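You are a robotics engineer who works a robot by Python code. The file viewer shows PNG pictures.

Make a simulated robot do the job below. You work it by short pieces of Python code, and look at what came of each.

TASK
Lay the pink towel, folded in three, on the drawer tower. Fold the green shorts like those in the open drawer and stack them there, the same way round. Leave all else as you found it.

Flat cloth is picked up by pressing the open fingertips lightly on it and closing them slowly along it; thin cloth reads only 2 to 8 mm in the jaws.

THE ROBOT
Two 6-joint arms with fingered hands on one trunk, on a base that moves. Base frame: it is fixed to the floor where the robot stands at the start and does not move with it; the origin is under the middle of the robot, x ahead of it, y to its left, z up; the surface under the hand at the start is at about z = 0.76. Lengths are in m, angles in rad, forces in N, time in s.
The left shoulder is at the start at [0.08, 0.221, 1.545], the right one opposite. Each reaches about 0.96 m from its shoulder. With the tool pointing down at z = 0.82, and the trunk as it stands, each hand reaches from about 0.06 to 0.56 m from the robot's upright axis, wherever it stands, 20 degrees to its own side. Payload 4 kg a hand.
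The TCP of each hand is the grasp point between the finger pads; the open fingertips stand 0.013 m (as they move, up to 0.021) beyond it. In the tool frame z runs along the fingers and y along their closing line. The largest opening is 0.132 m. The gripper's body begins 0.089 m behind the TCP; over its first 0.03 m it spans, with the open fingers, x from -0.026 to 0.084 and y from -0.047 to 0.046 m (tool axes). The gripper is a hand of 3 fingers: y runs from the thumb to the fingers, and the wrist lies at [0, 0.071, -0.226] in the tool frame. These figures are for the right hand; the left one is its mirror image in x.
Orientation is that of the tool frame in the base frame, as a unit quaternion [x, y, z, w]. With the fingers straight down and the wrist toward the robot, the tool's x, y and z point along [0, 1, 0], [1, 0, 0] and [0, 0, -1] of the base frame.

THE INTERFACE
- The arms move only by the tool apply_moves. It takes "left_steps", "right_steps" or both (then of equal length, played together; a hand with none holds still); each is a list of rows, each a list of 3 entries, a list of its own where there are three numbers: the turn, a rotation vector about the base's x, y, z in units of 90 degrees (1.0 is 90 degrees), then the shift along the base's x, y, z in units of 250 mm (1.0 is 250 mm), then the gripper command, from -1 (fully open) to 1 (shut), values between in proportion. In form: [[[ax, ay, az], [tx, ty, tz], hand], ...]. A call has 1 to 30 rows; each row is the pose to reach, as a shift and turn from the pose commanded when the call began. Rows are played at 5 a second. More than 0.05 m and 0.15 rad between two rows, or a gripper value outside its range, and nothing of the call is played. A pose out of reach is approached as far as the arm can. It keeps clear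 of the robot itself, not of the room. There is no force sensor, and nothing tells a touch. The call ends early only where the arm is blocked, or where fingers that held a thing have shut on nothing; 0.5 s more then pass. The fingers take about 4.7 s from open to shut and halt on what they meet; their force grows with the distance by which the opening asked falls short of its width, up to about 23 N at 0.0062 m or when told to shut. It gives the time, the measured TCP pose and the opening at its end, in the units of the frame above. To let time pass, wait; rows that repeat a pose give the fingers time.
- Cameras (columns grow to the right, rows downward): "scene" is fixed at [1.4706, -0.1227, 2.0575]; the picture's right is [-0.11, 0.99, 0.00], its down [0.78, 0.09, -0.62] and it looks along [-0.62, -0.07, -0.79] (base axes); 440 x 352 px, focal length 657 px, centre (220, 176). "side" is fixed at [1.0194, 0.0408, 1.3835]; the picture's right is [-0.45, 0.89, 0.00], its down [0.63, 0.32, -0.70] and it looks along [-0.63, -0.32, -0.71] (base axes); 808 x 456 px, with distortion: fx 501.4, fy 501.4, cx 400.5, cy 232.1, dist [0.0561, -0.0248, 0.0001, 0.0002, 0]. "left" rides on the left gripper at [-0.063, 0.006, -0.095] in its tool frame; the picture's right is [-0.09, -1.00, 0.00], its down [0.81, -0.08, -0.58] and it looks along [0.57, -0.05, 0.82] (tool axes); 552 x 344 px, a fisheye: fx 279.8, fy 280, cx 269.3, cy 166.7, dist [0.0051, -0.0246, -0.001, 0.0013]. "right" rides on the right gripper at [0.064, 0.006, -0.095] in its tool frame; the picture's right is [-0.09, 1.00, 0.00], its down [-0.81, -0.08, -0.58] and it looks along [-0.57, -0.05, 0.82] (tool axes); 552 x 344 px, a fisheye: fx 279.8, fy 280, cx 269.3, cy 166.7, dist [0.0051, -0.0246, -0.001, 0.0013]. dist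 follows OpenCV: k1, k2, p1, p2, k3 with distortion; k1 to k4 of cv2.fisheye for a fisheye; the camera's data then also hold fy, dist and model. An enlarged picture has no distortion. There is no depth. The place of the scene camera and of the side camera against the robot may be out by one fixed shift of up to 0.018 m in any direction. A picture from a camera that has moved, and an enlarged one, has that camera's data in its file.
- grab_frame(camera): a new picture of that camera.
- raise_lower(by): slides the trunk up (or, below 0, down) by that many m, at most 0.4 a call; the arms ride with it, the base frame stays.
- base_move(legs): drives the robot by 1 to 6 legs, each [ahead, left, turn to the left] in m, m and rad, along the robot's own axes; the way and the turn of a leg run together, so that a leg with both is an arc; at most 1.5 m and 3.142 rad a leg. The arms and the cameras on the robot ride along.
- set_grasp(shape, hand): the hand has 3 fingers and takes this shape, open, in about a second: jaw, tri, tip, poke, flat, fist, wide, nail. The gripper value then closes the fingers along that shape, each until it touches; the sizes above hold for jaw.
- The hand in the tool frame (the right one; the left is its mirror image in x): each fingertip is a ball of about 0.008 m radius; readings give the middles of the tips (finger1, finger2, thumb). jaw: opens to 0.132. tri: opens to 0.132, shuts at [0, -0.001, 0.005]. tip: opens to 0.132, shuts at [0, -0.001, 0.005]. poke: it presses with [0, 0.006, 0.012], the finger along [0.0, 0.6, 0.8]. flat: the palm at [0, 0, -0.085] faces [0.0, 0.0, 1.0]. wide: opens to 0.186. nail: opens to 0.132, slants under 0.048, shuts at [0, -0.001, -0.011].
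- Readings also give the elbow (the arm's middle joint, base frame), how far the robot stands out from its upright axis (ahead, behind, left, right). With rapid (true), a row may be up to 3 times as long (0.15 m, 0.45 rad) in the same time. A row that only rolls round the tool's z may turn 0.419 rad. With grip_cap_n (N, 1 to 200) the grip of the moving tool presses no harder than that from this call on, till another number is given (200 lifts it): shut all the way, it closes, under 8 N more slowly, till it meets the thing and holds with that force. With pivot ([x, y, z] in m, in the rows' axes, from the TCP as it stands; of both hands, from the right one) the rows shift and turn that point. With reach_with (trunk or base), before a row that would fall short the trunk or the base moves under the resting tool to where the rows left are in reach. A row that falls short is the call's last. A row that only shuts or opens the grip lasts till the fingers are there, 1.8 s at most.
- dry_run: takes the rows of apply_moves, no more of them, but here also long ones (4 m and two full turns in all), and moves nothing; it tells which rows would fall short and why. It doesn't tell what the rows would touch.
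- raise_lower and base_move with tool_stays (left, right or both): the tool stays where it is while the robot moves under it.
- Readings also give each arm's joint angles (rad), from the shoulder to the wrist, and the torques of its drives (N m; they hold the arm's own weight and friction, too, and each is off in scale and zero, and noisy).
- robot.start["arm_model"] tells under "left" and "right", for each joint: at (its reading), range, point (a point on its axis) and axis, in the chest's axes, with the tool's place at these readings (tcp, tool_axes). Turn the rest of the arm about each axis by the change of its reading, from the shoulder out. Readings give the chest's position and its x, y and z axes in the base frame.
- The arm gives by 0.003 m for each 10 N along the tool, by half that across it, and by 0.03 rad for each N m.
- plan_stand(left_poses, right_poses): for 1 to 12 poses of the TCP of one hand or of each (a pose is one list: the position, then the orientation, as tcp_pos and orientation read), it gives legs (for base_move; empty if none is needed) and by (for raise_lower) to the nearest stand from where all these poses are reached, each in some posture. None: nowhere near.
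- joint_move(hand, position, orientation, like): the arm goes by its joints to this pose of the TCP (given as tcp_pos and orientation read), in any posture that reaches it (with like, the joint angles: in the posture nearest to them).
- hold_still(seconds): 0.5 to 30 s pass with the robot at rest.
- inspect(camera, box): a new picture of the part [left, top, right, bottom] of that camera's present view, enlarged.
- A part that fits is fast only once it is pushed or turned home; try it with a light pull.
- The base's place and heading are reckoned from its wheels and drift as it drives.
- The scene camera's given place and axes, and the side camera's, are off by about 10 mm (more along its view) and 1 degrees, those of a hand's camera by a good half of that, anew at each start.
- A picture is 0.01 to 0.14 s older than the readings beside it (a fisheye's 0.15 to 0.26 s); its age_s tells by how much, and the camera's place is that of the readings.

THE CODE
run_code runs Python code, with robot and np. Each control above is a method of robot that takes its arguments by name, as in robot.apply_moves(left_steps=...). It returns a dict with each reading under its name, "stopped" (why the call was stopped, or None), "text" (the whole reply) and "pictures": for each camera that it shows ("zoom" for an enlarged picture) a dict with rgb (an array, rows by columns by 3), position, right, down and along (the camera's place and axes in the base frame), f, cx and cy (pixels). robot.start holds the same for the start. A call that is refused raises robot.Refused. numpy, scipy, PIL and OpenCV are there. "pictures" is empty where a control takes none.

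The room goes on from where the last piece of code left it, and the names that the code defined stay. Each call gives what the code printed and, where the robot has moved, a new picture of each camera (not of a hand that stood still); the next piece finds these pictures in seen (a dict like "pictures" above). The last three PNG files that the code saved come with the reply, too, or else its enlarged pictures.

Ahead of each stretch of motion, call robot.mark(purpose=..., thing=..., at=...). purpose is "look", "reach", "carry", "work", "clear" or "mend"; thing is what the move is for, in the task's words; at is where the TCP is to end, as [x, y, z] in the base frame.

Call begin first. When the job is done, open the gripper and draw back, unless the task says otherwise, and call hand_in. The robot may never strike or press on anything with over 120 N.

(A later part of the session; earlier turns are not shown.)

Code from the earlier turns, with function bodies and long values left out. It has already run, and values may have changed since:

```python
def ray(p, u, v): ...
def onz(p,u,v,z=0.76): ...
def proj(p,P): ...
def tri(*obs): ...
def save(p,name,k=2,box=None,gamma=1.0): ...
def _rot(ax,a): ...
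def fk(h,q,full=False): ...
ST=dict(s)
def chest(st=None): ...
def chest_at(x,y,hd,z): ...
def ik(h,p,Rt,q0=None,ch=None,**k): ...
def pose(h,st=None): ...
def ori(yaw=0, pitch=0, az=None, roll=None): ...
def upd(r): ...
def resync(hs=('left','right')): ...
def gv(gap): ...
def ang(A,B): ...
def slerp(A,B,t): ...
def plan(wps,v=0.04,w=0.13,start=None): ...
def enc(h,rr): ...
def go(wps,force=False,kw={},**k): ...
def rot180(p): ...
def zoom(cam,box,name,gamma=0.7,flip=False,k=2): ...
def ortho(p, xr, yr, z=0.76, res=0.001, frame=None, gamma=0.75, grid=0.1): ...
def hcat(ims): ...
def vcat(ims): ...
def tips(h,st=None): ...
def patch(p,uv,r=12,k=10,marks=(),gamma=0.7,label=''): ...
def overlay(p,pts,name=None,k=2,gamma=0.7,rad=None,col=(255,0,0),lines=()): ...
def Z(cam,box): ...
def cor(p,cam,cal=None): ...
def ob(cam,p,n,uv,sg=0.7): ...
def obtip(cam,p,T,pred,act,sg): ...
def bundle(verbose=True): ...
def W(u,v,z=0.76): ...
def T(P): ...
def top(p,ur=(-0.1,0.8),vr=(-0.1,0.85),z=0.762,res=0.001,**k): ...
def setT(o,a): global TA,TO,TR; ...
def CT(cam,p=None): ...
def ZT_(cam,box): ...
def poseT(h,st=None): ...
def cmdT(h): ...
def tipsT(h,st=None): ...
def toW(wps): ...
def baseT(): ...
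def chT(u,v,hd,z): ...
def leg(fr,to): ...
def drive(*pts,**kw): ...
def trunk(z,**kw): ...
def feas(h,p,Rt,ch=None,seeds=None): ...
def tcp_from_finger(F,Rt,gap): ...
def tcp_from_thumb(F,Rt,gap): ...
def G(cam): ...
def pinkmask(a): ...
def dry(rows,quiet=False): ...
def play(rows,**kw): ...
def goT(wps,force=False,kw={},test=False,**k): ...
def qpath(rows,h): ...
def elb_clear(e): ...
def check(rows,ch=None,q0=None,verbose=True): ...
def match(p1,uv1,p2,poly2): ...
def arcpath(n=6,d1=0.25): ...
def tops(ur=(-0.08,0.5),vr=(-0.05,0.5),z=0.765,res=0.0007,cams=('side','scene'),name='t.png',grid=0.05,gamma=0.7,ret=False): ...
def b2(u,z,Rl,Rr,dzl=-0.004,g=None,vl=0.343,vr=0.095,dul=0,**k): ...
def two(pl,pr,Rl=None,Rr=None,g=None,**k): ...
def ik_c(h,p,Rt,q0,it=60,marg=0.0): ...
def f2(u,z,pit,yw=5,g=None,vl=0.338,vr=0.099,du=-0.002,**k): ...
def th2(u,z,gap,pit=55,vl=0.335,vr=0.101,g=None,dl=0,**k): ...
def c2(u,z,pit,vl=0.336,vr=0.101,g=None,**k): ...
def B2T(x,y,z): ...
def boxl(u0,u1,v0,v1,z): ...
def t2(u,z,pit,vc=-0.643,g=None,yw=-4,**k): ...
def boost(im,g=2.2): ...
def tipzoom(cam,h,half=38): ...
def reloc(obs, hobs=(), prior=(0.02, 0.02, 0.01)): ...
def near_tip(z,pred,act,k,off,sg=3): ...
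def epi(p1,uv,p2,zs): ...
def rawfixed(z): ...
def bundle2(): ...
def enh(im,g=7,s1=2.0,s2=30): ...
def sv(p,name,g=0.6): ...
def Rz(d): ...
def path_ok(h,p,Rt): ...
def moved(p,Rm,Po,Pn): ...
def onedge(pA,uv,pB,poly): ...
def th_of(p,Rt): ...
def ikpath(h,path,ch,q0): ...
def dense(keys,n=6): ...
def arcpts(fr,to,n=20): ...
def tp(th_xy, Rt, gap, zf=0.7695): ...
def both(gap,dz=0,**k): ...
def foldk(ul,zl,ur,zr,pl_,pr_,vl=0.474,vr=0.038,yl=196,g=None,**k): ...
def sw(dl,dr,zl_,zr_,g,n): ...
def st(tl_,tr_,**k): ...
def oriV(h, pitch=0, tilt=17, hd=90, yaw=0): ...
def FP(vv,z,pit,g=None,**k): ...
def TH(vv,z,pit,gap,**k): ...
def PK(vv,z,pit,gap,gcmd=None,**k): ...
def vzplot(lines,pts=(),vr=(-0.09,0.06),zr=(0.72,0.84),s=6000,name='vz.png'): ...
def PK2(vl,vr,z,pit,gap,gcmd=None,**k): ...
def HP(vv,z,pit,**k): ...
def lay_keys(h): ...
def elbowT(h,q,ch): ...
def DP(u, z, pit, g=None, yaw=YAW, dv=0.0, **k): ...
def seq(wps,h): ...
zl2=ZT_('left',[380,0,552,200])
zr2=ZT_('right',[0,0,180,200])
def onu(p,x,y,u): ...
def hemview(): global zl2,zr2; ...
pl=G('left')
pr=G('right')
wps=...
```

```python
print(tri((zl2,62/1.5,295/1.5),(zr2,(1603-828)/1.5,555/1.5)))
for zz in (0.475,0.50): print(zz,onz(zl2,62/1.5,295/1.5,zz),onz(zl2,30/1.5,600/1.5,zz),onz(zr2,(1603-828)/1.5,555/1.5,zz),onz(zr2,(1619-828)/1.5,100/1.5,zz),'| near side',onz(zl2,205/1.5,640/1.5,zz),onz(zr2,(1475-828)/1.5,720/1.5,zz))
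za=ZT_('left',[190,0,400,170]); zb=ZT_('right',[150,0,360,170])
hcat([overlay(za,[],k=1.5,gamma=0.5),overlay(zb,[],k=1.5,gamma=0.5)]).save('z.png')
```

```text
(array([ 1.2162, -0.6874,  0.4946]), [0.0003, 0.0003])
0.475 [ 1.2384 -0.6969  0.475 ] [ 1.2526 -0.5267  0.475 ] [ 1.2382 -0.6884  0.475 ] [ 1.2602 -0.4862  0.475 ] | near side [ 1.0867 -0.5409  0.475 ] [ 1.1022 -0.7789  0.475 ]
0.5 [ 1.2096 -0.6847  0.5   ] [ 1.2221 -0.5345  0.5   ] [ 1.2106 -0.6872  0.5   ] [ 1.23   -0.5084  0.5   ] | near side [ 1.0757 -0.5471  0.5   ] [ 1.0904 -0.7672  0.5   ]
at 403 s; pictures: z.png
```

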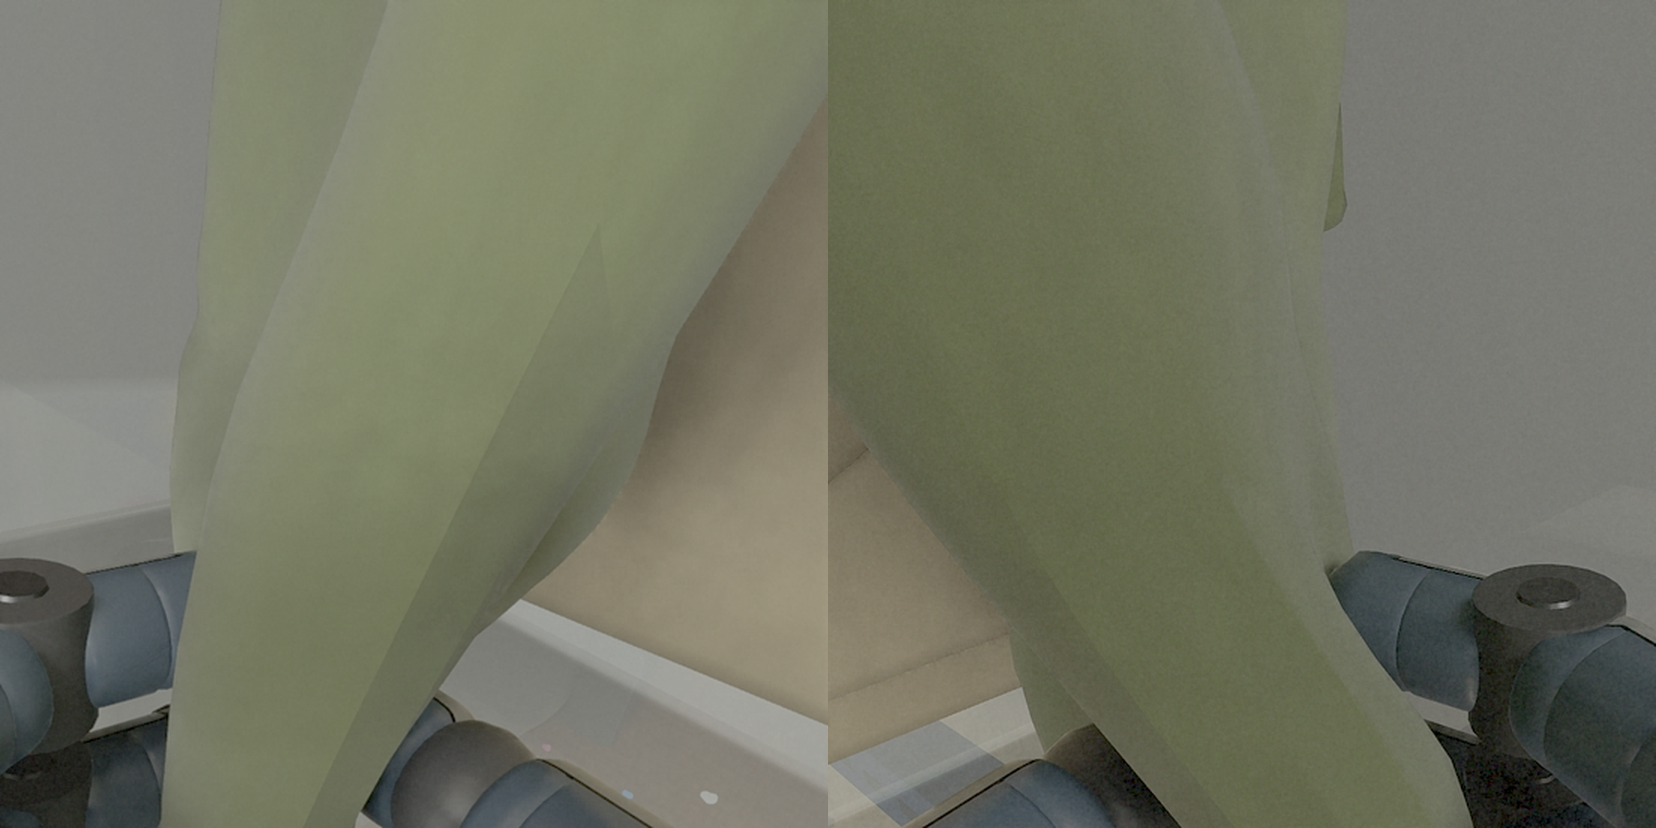

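```python
wps=[DP(1.040,0.601,39,v=0.02),DP(1.010,0.572,29,v=0.02,w=0.09),DP(0.986,0.540,17,v=0.018,w=0.08),DP(0.974,0.514,9,v=0.012,w=0.07)]
r=goT(wps)
pl=G('left');pr=G('right')
hcat([overlay(pl,[],k=1.75,gamma=0.5),overlay(pr,[],k=1.75,gamma=0.5)]).save('h.png')
za=ZT_('left',[0,0,250,200]); zb=ZT_('right',[300,0,552,200])
hcat([overlay(za,[],k=1.5,gamma=0.5),overlay(zb,[],k=1.5,gamma=0.5)]).save('z.png')
print(ST['left_joint torques'],ST['right_joint torques'])
```

```text
left 11 rows; bad [] 0 maxjump 0.07 margin 0.71 elbow 0.167 q [-0.8   0.07  0.    0.98  0.56 -1.24  1.06]
right 11 rows; bad [] 0 maxjump 0.08 margin 0.46 elbow 0.145 q [-0.01  0.08  0.    0.97 -0.23 -1.55 -0.44]
left [ 0.9694 -0.5343  0.514 ] err [-0.0001  0.0007  0.    ] 0.007 gap 0.0142 t 406.2 tips(tool) [[-0.012, 0.0089, 0.003], [0.0118, 0.0099, 0.0035], [0.0, -0.0119, 0.0019]]
right [ 0.9782 -0.7404  0.5135] err [-0.0003  0.0002 -0.0005] 0.003 gap 0.0116 t 406.2 tips(tool) [[0.0121, 0.0108, 0.0042], [-0.0116, 0.0091, 0.0032], [0.0, -0.0101, 0.0022]]
[0.21, 7.15, 0.09, 3.39, 0.43, -0.23, -0.05] [0.38, 4.92, -2.04, 8.05, -0.25, -0.96, 0.05]
at 406 s; pictures: scene, right, left, side, h.png, z.png
```

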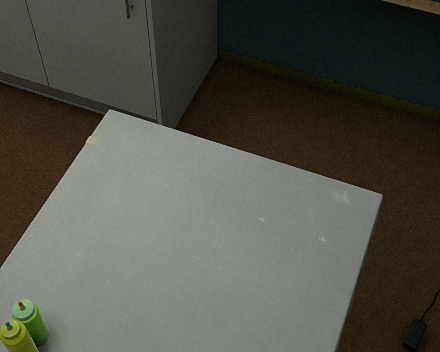

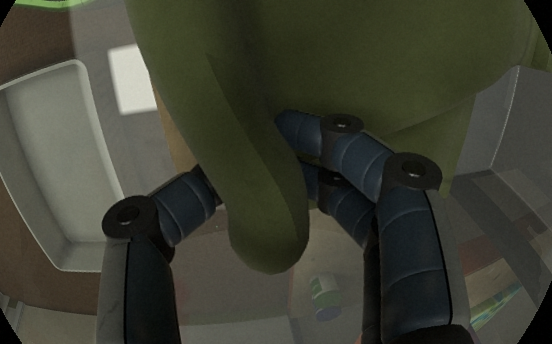

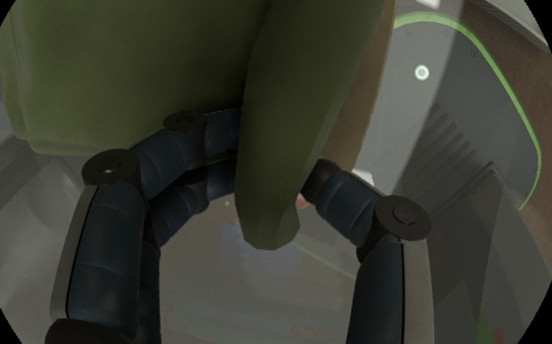

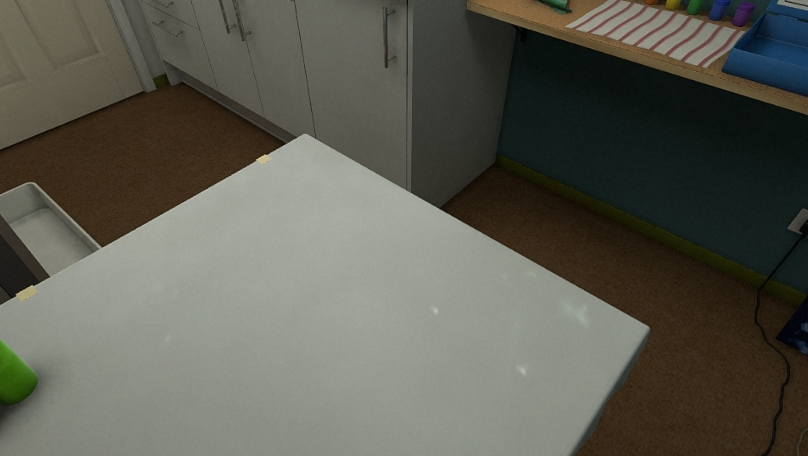

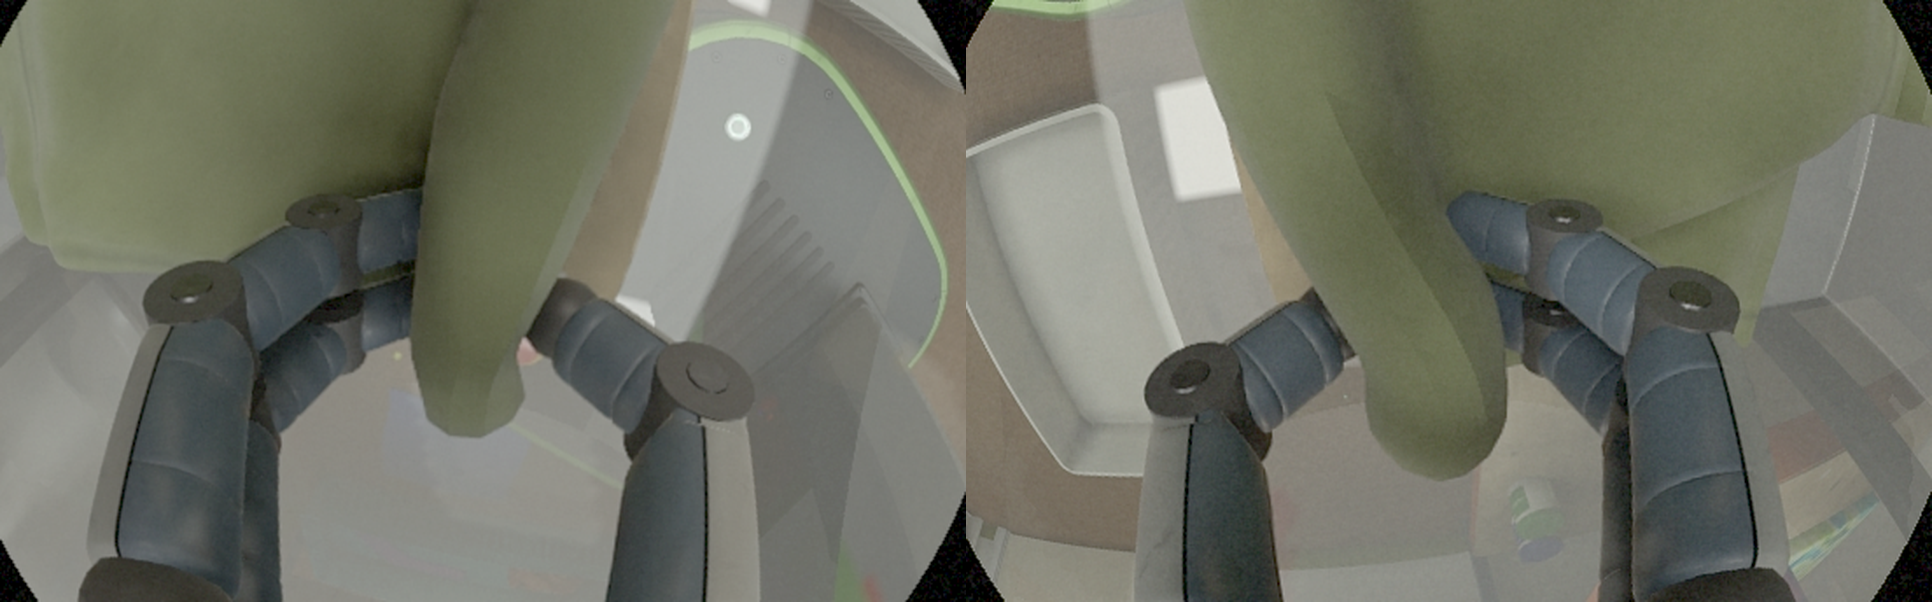

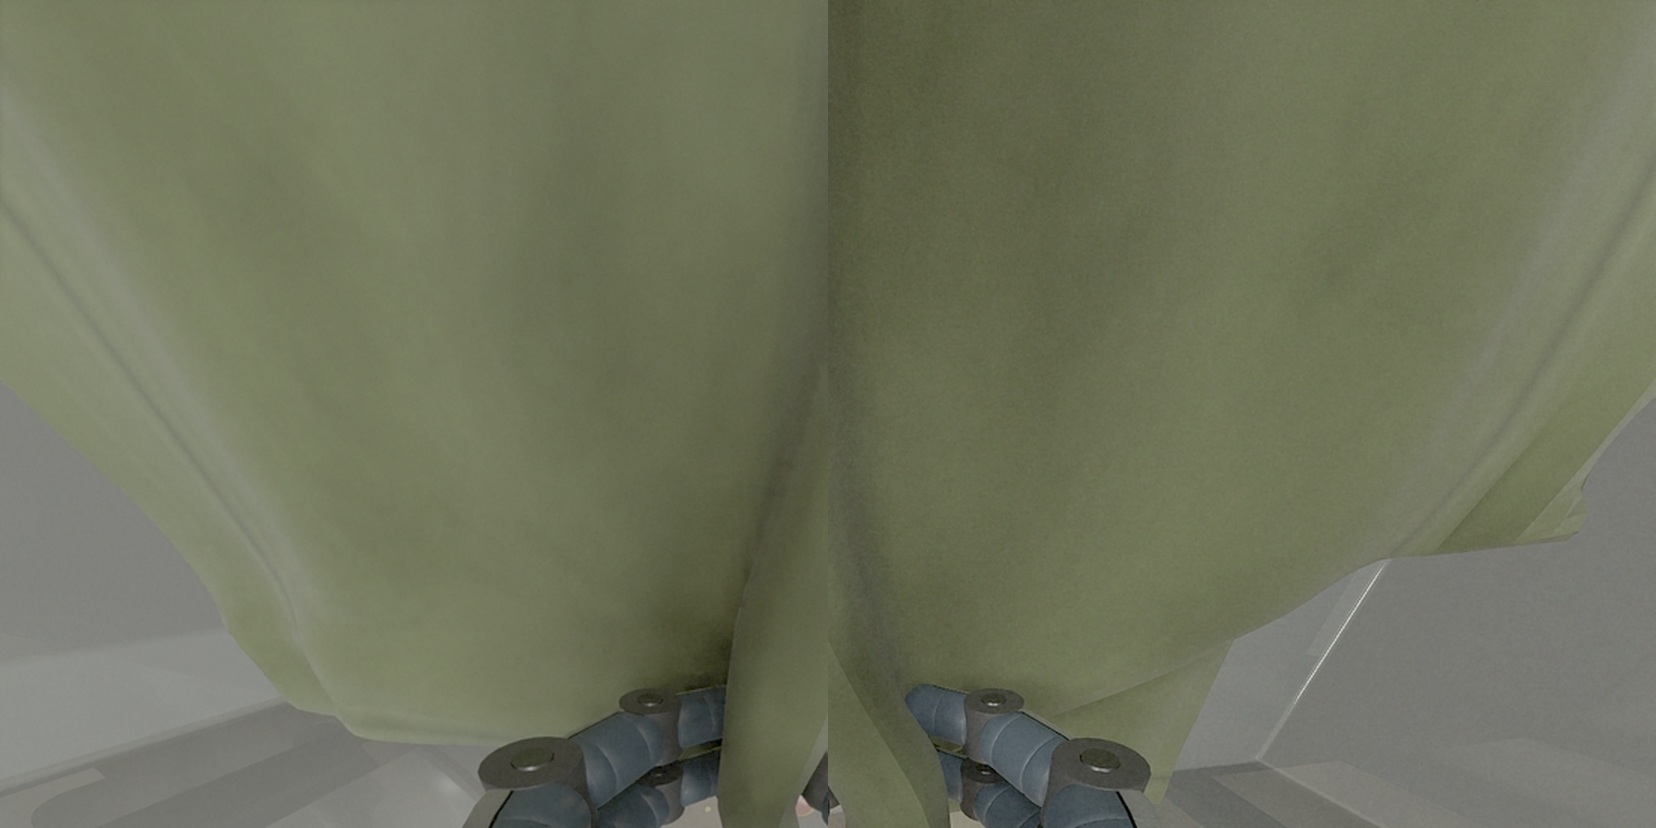

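```python
for zz in (0.485,0.50):
    print(zz,'waist L',onz(za,285/1.5,703/1.5,zz),'waist mid',onz(za,2/1.5,380/1.5,zz),'waist R',onz(zb,(1580-828)/1.5,530/1.5,zz),'band R',onz(zb,(1390-828)/1.5,557/1.5,zz),'hem',onz(zb,(1235-828)/1.5,640/1.5,zz-0.008),onz(zb,(1165-828)/1.5,800/1.5,zz-0.008))
smp=[[(0.919,-0.504,0.472),(0.93,-0.779,0.472),(1.0,-0.797,0.472),(1.125,-0.80,0.472),(1.123,-0.702,0.472),(1.192,-0.683,0.472),(1.182,-0.487,0.472),(0.919,-0.504,0.472)]]
hcat([ortho(pl,(0.85,1.25),(-0.86,-0.42),0.487,0.0007,grid=0.05,gamma=0.5),ortho(pr,(0.85,1.25),(-0.86,-0.42),0.487,0.0007,grid=0.05,gamma=0.5)]).save('o.png')
rel=[DP(0.970,0.512,7),DP(0.962,0.512,3),DP(0.952,0.53,1),DP(0.95,0.56,1),DP(0.955,0.60,5),DP(0.975,0.66,16)]
for h in ('left','right'): print(h,ikpath(h,dense([poseT(h)]+seq(rel,h),4),None,ST[h+'_joint angles']),[feas(h,p,Rt)[1] for p,Rt in seq(rel,h)])
```

```text
0.485 waist L [ 1.206  -0.4883  0.485 ] waist mid [ 1.2372 -0.5999  0.485 ] waist R [ 1.2716 -0.6902  0.485 ] band R [ 1.1814 -0.6963  0.485 ] hem [ 1.1375 -0.7276  0.477 ] [ 1.1429 -0.8219  0.477 ]
0.5 waist L [ 1.1769 -0.5009  0.5   ] waist mid [ 1.2044 -0.5994  0.5   ] waist R [ 1.2355 -0.689   0.5   ] band R [ 1.1559 -0.6944  0.5   ] hem [ 1.1184 -0.7223  0.492 ] [ 1.1231 -0.8062  0.492 ]
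left (0, 0.41, 0.167, 0.07, array([-0.8 ,  0.07,  0.  ,  0.98,  0.56, -1.24,  1.07]), array([-0.88, -0.11,  0.  ,  1.65,  0.42, -1.6 ,  1.38])) [np.float64(0.76), np.float64(0.72), np.float64(0.65), np.float64(0.57), np.float64(0.5), np.float64(0.41)]
right (0, 0.1, 0.149, 0.08, array([-0.01,  0.08,  0.  ,  0.97, -0.23, -1.55, -0.44]), array([ 0.03, -0.15,  0.  ,  1.69, -0.2 , -1.91, -0.58])) [np.float64(0.44), np.float64(0.4), np.float64(0.3), np.float64(0.19), np.float64(0.11), np.float64(0.1)]
at 406 s; pictures: o.png
```

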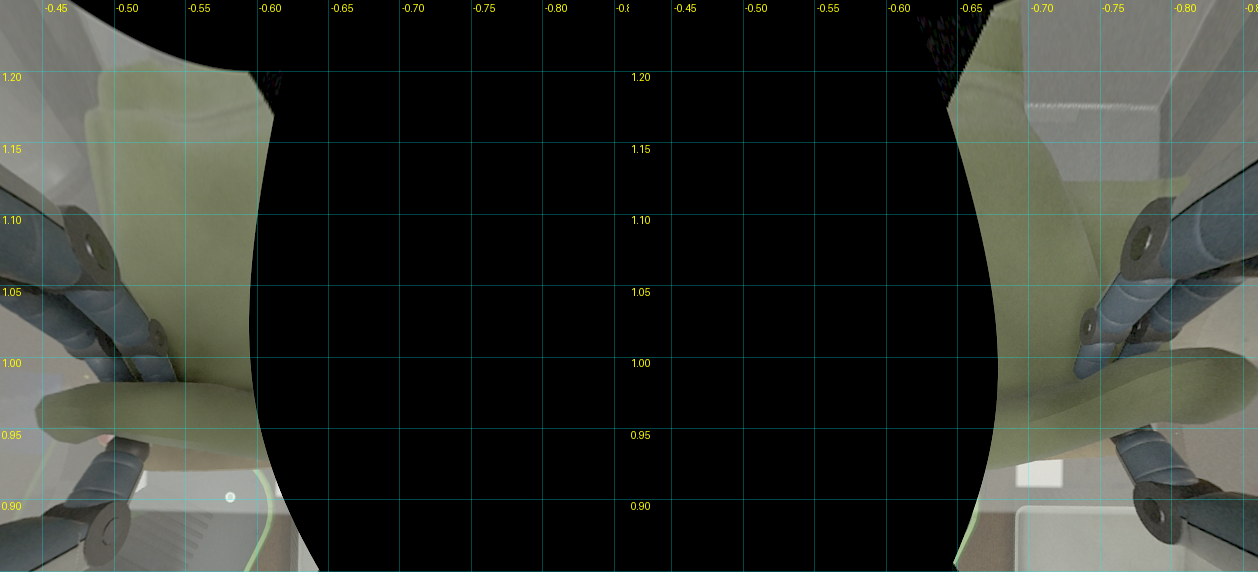

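```python
robot.mark(purpose='clear',thing='green shorts',at=W(0.953,-0.741,0.80).tolist())
wps=[DP(0.970,0.512,6,n=1),DP(0.966,0.512,4.5,g=gv(0.022),n=2,gnow=True),DP(0.959,0.514,3,g=gv(0.032),n=2),DP(0.949,0.522,1.5,g=gv(0.052),n=4),DP(0.948,0.575,2,v=0.012)]
r=goT(wps)
pl=G('left');pr=G('right')
hcat([overlay(pl,[],k=1.75,gamma=0.5,lines=smp),overlay(pr,[],k=1.75,gamma=0.5,lines=smp)]).save('h.png')
```

```text
left 14 rows; bad [] 0 maxjump 0.07 margin 0.54 elbow 0.173 q [-0.79 -0.02  0.    1.27  0.65 -1.46  1.15]
right 14 rows; bad [] 0 maxjump 0.08 margin 0.15 elbow 0.193 q [-0.02 -0.01  0.    1.26 -0.29 -1.85 -0.5 ]
left [ 0.9437 -0.5362  0.5739] err [ 0.0002 -0.     -0.0011] 0.003 gap 0.0515 t 410.4 tips(tool) [[-0.0117, 0.0334, 0.005], [0.0122, 0.0337, 0.0051], [0.0003, -0.0342, 0.0041]]
right [ 0.9519 -0.7416  0.5746] err [-0.0005  0.0002 -0.0004] 0.003 gap 0.0515 t 410.4 tips(tool) [[0.0116, 0.0338, 0.0049], [-0.0117, 0.0345, 0.0043], [-0.0005, -0.0353, 0.0039]]
at 410 s; pictures: scene, right, left, side, h.png
```

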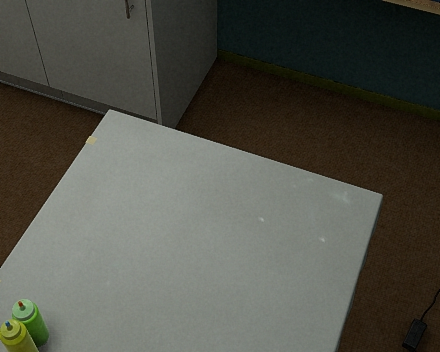

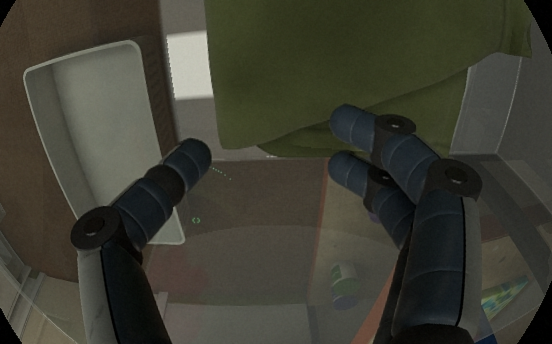

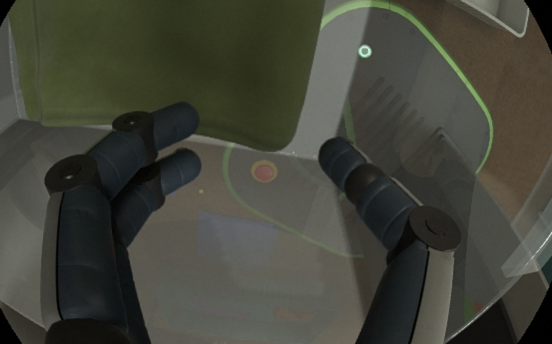

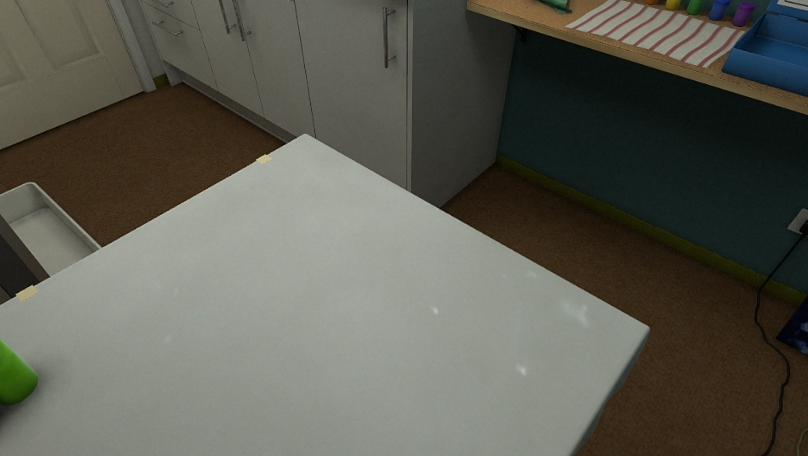

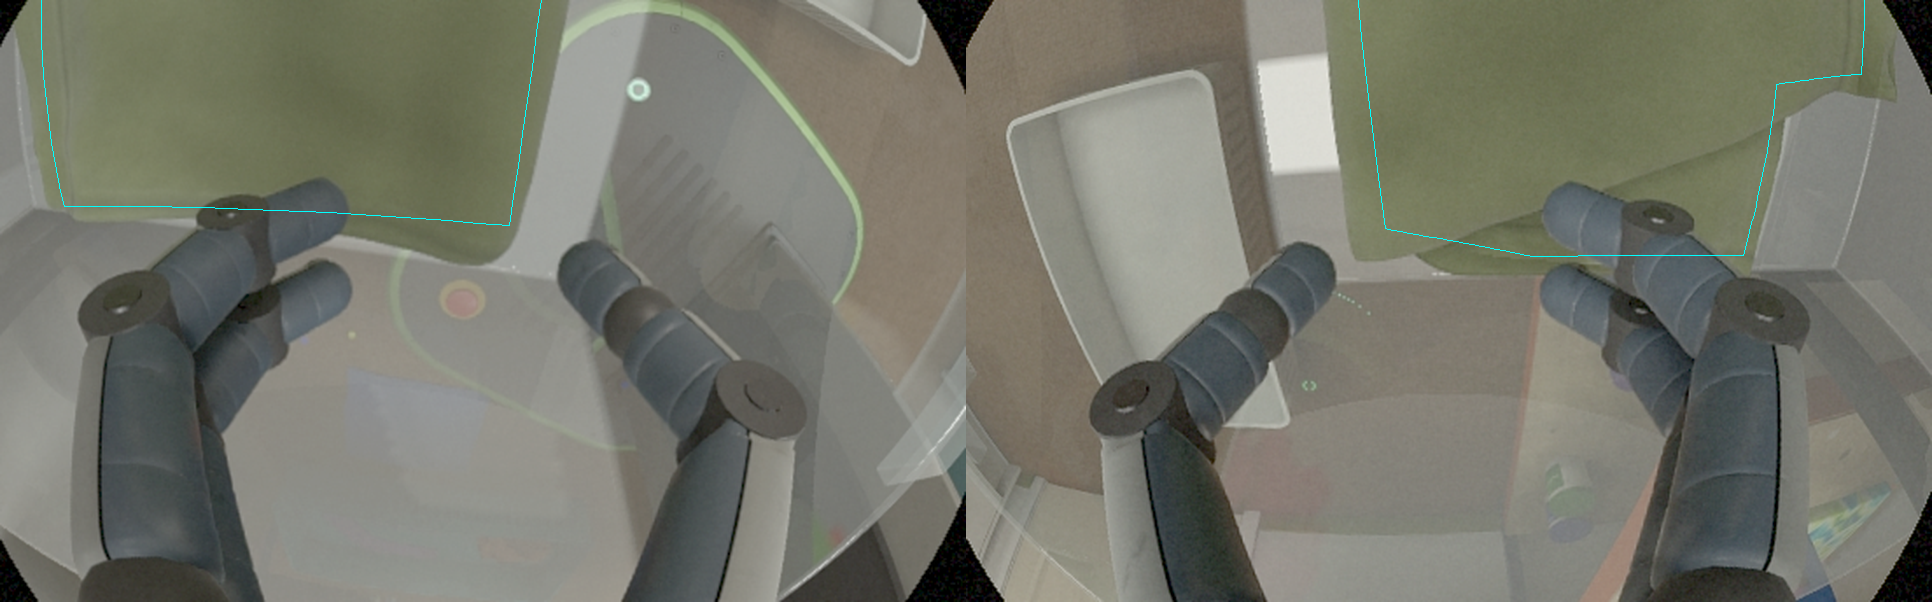

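```python
r=trunk(1.55)
print(poseT('left')[0],poseT('right')[0])
pl=G('left');pr=G('right')
za=ZT_('left',[120,0,330,110]); zb=ZT_('right',[220,0,440,110])
hcat([overlay(za,[],k=1.6,gamma=0.55,lines=smp),overlay(zb,[],k=1.6,gamma=0.55,lines=smp)]).save('z.png')
hcat([ortho(za,(0.85,1.27),(-0.86,-0.42),0.49,0.0006,grid=0.05,gamma=0.55),ortho(zb,(0.85,1.27),(-0.86,-0.42),0.49,0.0006,grid=0.05,gamma=0.55)]).save('o.png')
```

```text
chest [0.9032, -1.1088, 1.5495] None
[ 0.9438 -0.5364  0.8023] [ 0.9516 -0.7413  0.8025]
at 414 s; pictures: scene, right, left, side, z.png, o.png
```

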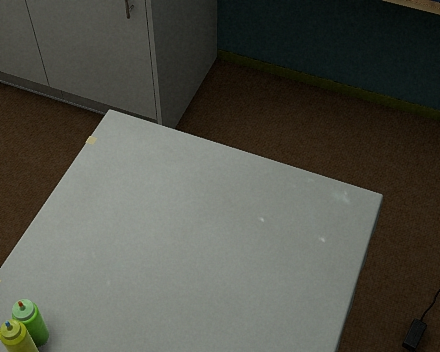

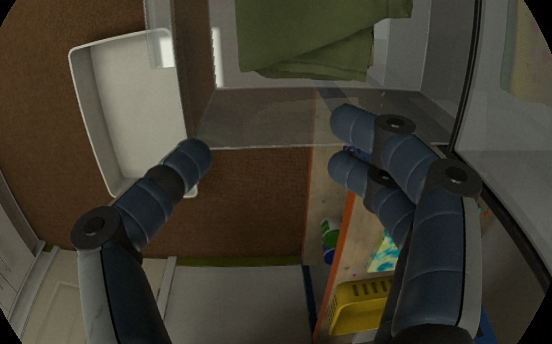

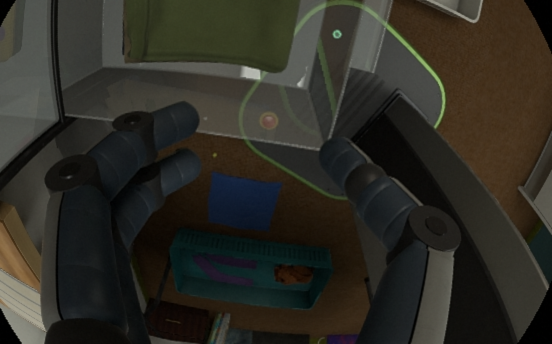

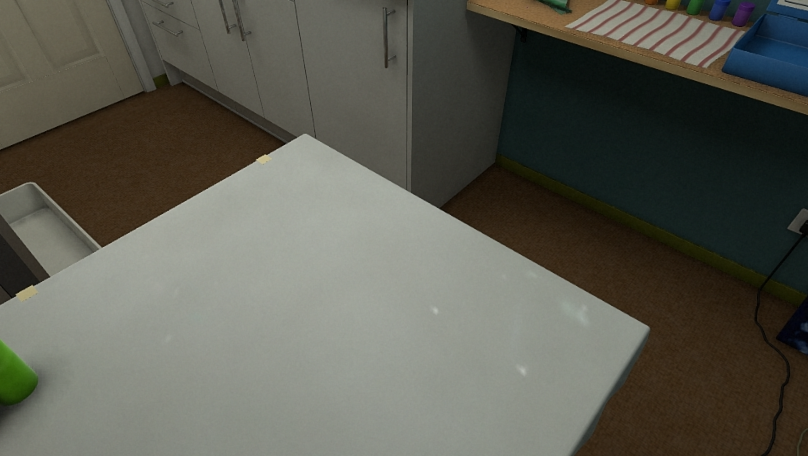

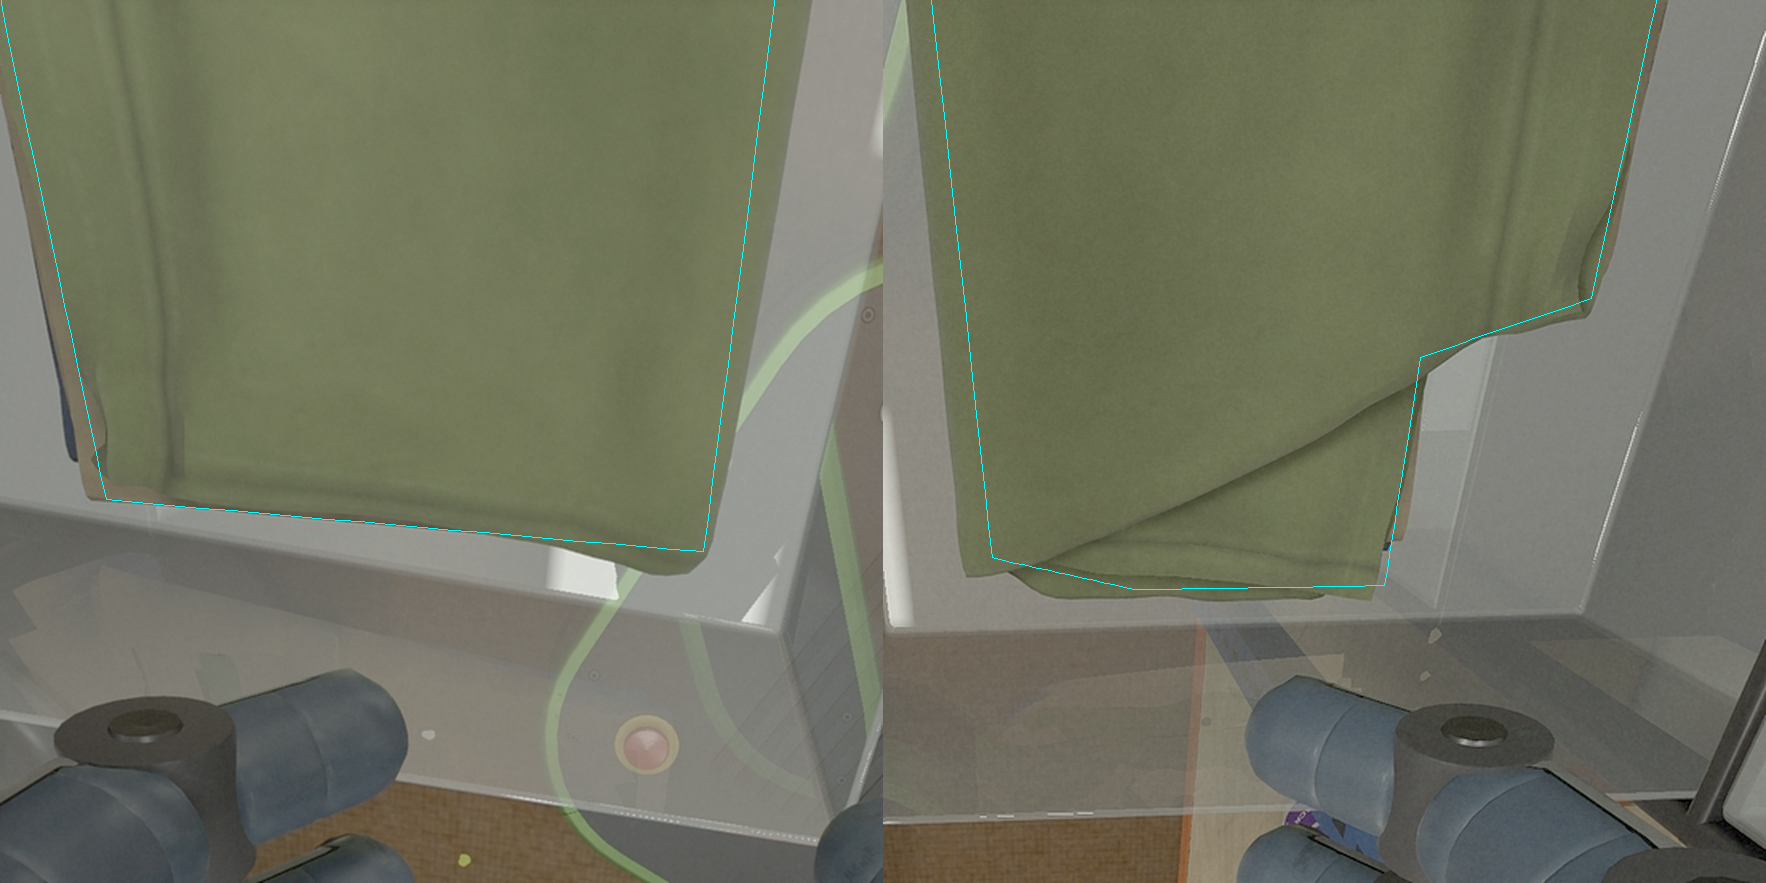

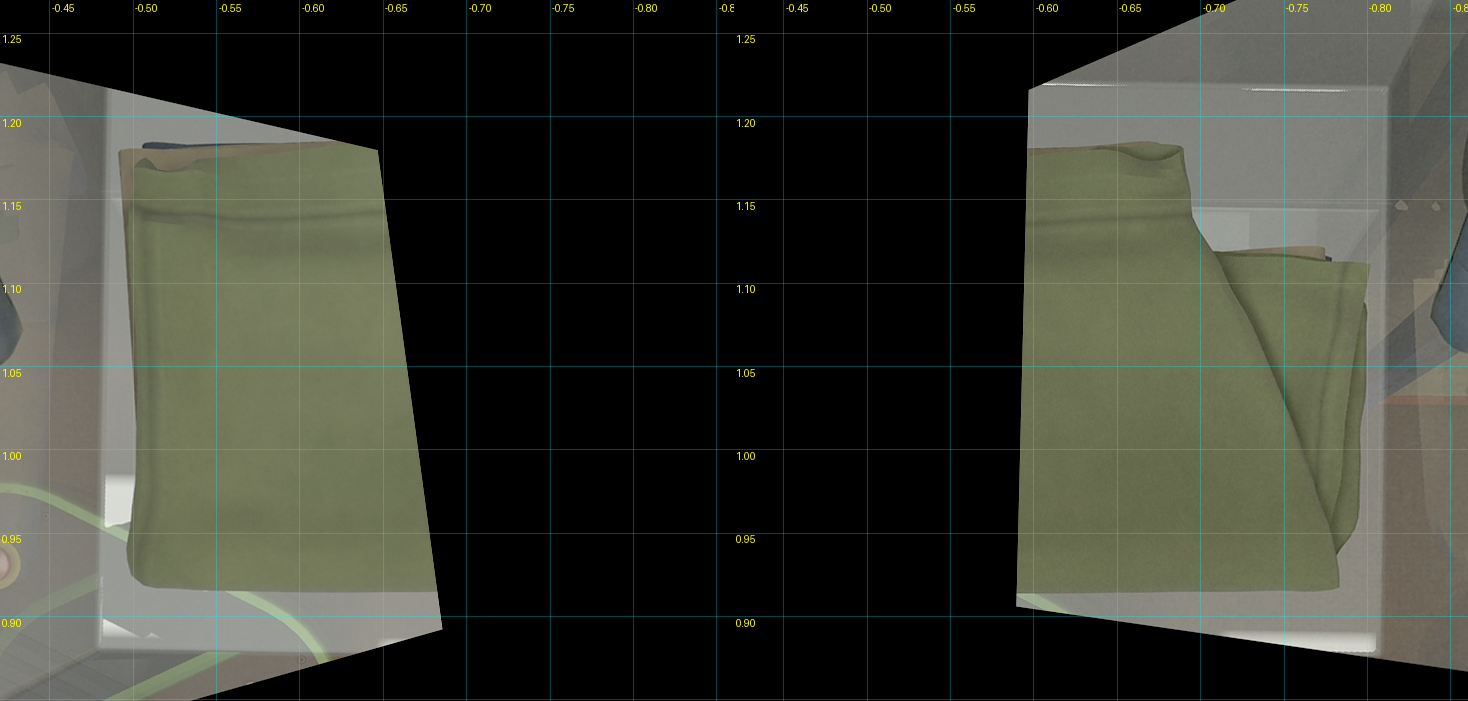

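```python
def low(p):
    q=dict(p); q['position']=np.array(p['position'])-[0,0,0.2283]; return q
for nm,a,b_ in [('waist L',(low(pl),48/1.75,216/1.75),(za,106/1.6,485/1.6)),('crease L',(low(pl),492/1.75,261/1.75),(za,685/1.6,573/1.6)),
                ('waist R',(low(pr),929/1.75,100/1.75),(zb,(1588-883)/1.6,316/1.6)),('crease R',(low(pr),390/1.75,260/1.75),(zb,(968-883)/1.6,576/1.6)),('hem R',(low(pr),784/1.75,277/1.75),(zb,(1371-883)/1.6,600/1.6))]:
    print(nm,tri(a,b_))
b=baseT(); c=np.array([b[0],b[1],0]); Q=Rz(b[2])
pL=c+Q@np.array([0.30,0.02,0.98]); pR=c+Q@np.array([0.33,-0.24,0.98])
robot.mark(purpose='clear',thing='green shorts',at=W(*pR).tolist())
r=goT([two(pL,pR,oriV('left',38,3,-8),oriV('right',38,3,-8),-1.0,n=14)])
pl=G('left');pr=G('right')
za=ZT_('left',[20,0,300,170]); zb=ZT_('right',[250,0,530,170])
hcat([overlay(za,[],k=1.6,gamma=0.6),overlay(zb,[],k=1.6,gamma=0.6)]).save('z.png')
print(ST['left_finger_gap'],ST['right_finger_gap'])
```

```text
waist L (array([ 1.1623, -0.4997,  0.5046]), [0.0015, 0.0015])
crease L (array([ 0.927 , -0.5007,  0.5006]), [0.0001, 0.0001])
waist R (array([ 1.1655, -0.6881,  0.5199]), [0.0001, 0.0001])
crease R (array([ 0.9187, -0.7811,  0.4952]), [0.0005, 0.0005])
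hem R (array([ 1.1101, -0.798 ,  0.4976]), [0.0016, 0.0016])
left 14 rows; bad [] 0 maxjump 0.08 margin 0.3 elbow 0.167 q [-1.01 -0.34  0.    2.07  0.05 -1.7   1.3 ]
right 14 rows; bad [] 0 maxjump 0.09 margin 0.14 elbow 0.05 q [ 0.31 -0.54  0.    2.2   0.01 -1.71 -0.66]
DRY: right hand would fall short: row 14 (row 14: the arm would meet the robot's body; short by 0.015 m and 0.052 rad; no clear posture reaches the last pose from here; it does with the base 0.0 m ahead and 0.1 to the left; it does with the tool turned by [0.192, -0.087, 0.157] rad about the base axes; with reach_with the robot looks for a place from which the rows are in reach)
not played
0.0508 0.0515
at 414 s; pictures: scene, side, z.png
```

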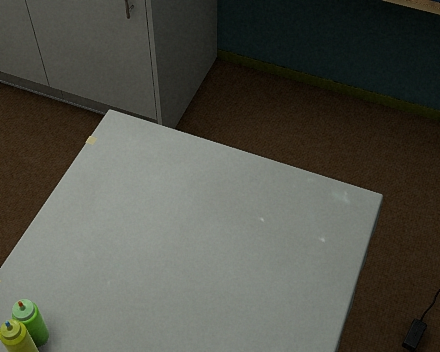

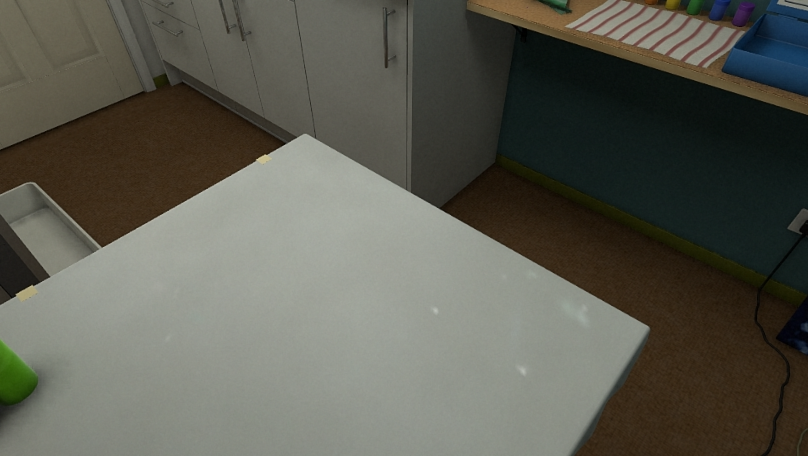

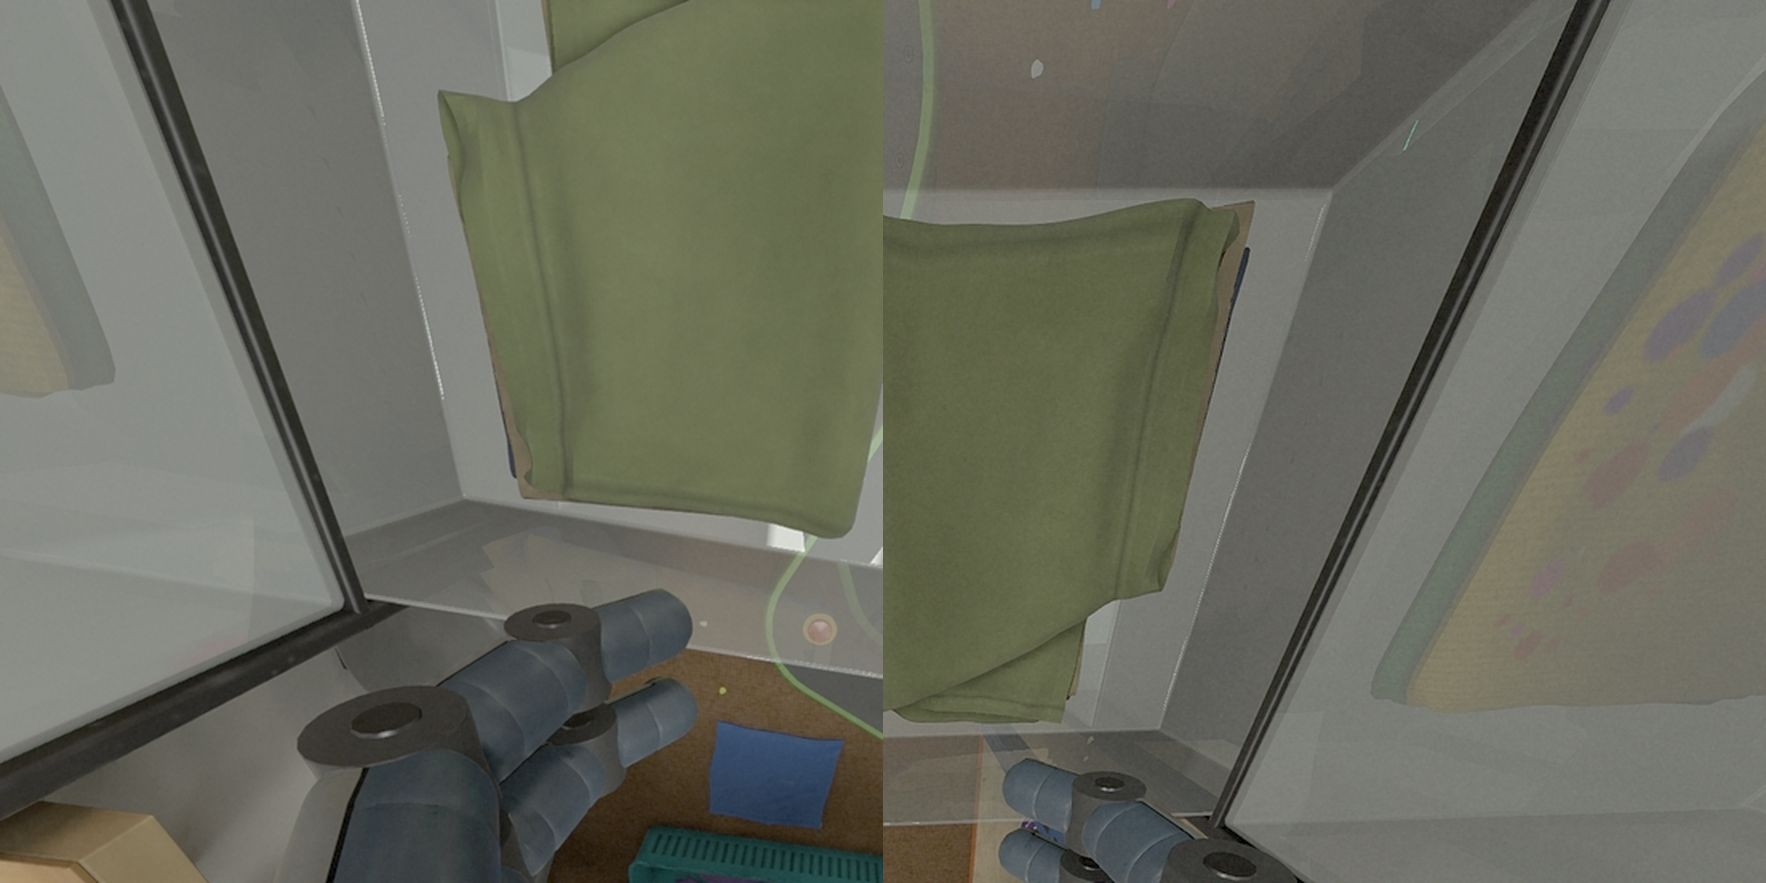

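```python
def onv(p,x,y,v):
    o,d=ray(p,x,y); return (o+d*(v-o[1])/d[1]).round(3)
print('left edge',[onv(zb,(x-883)/1.6,y/1.6,-0.503) for x,y in [(885,217),(950,224),(1030,224),(1100,216),(1150,206),(1195,200),(1210,207),(1235,211)]])
print('waist R',tri((za,439/1.6,91/1.6),(zb,(1160-883)/1.6,591/1.6)))
print('band R',tri((za,516/1.6,102/1.6),(zb,(1113-883)/1.6,601/1.6)))
print('tan corner L',tri((za,521/1.6,496/1.6),(zb,(1254-883)/1.6,201/1.6)))
print('band L',tri((za,567/1.6,500/1.6),(zb,(1200-883)/1.6,201/1.6)))
print('crease L',onz(za,835/1.6,537/1.6,0.5))
za2=ZT_('left',[105,0,165,70]); zb2=ZT_('right',[385,0,430,40]); zb3=ZT_('right',[360,0,440,90])
hcat([overlay(za2,[],k=1.2,gamma=0.55),overlay(zb2,[],k=1.2,gamma=0.55),overlay(zb3,[],k=1.2,gamma=0.55)]).save('z.png')
A=overlay(za,[],k=3,gamma=0.6).crop((750,100,1200,1000)); B=overlay(zb,[],k=3,gamma=0.6).crop((350,330,800,1230))
hcat([A.resize((675,1350)),B.resize((675,1350))]).save('z2.png')
```

```text
left edge [array([ 0.952, -0.503,  0.513]), array([ 0.99 , -0.503,  0.506]), array([ 1.037, -0.503,  0.505]), array([ 1.077, -0.503,  0.509]), array([ 1.103, -0.503,  0.516]), array([ 1.127, -0.503,  0.519]), array([ 1.139, -0.503,  0.514]), array([ 1.156, -0.503,  0.51 ])]
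waist R (array([ 1.1487, -0.6876,  0.5509]), [0.0016, 0.0016])
band R (array([ 1.1221, -0.6936,  0.5327]), [0.0011, 0.0011])
tan corner L (array([ 1.1713, -0.4957,  0.5023]), [0.0015, 0.0015])
band L (array([ 1.1331, -0.5001,  0.512 ]), [0.0003, 0.0003])
crease L [ 0.9312 -0.5003  0.5   ]
at 414 s; pictures: z.png, z2.png
```

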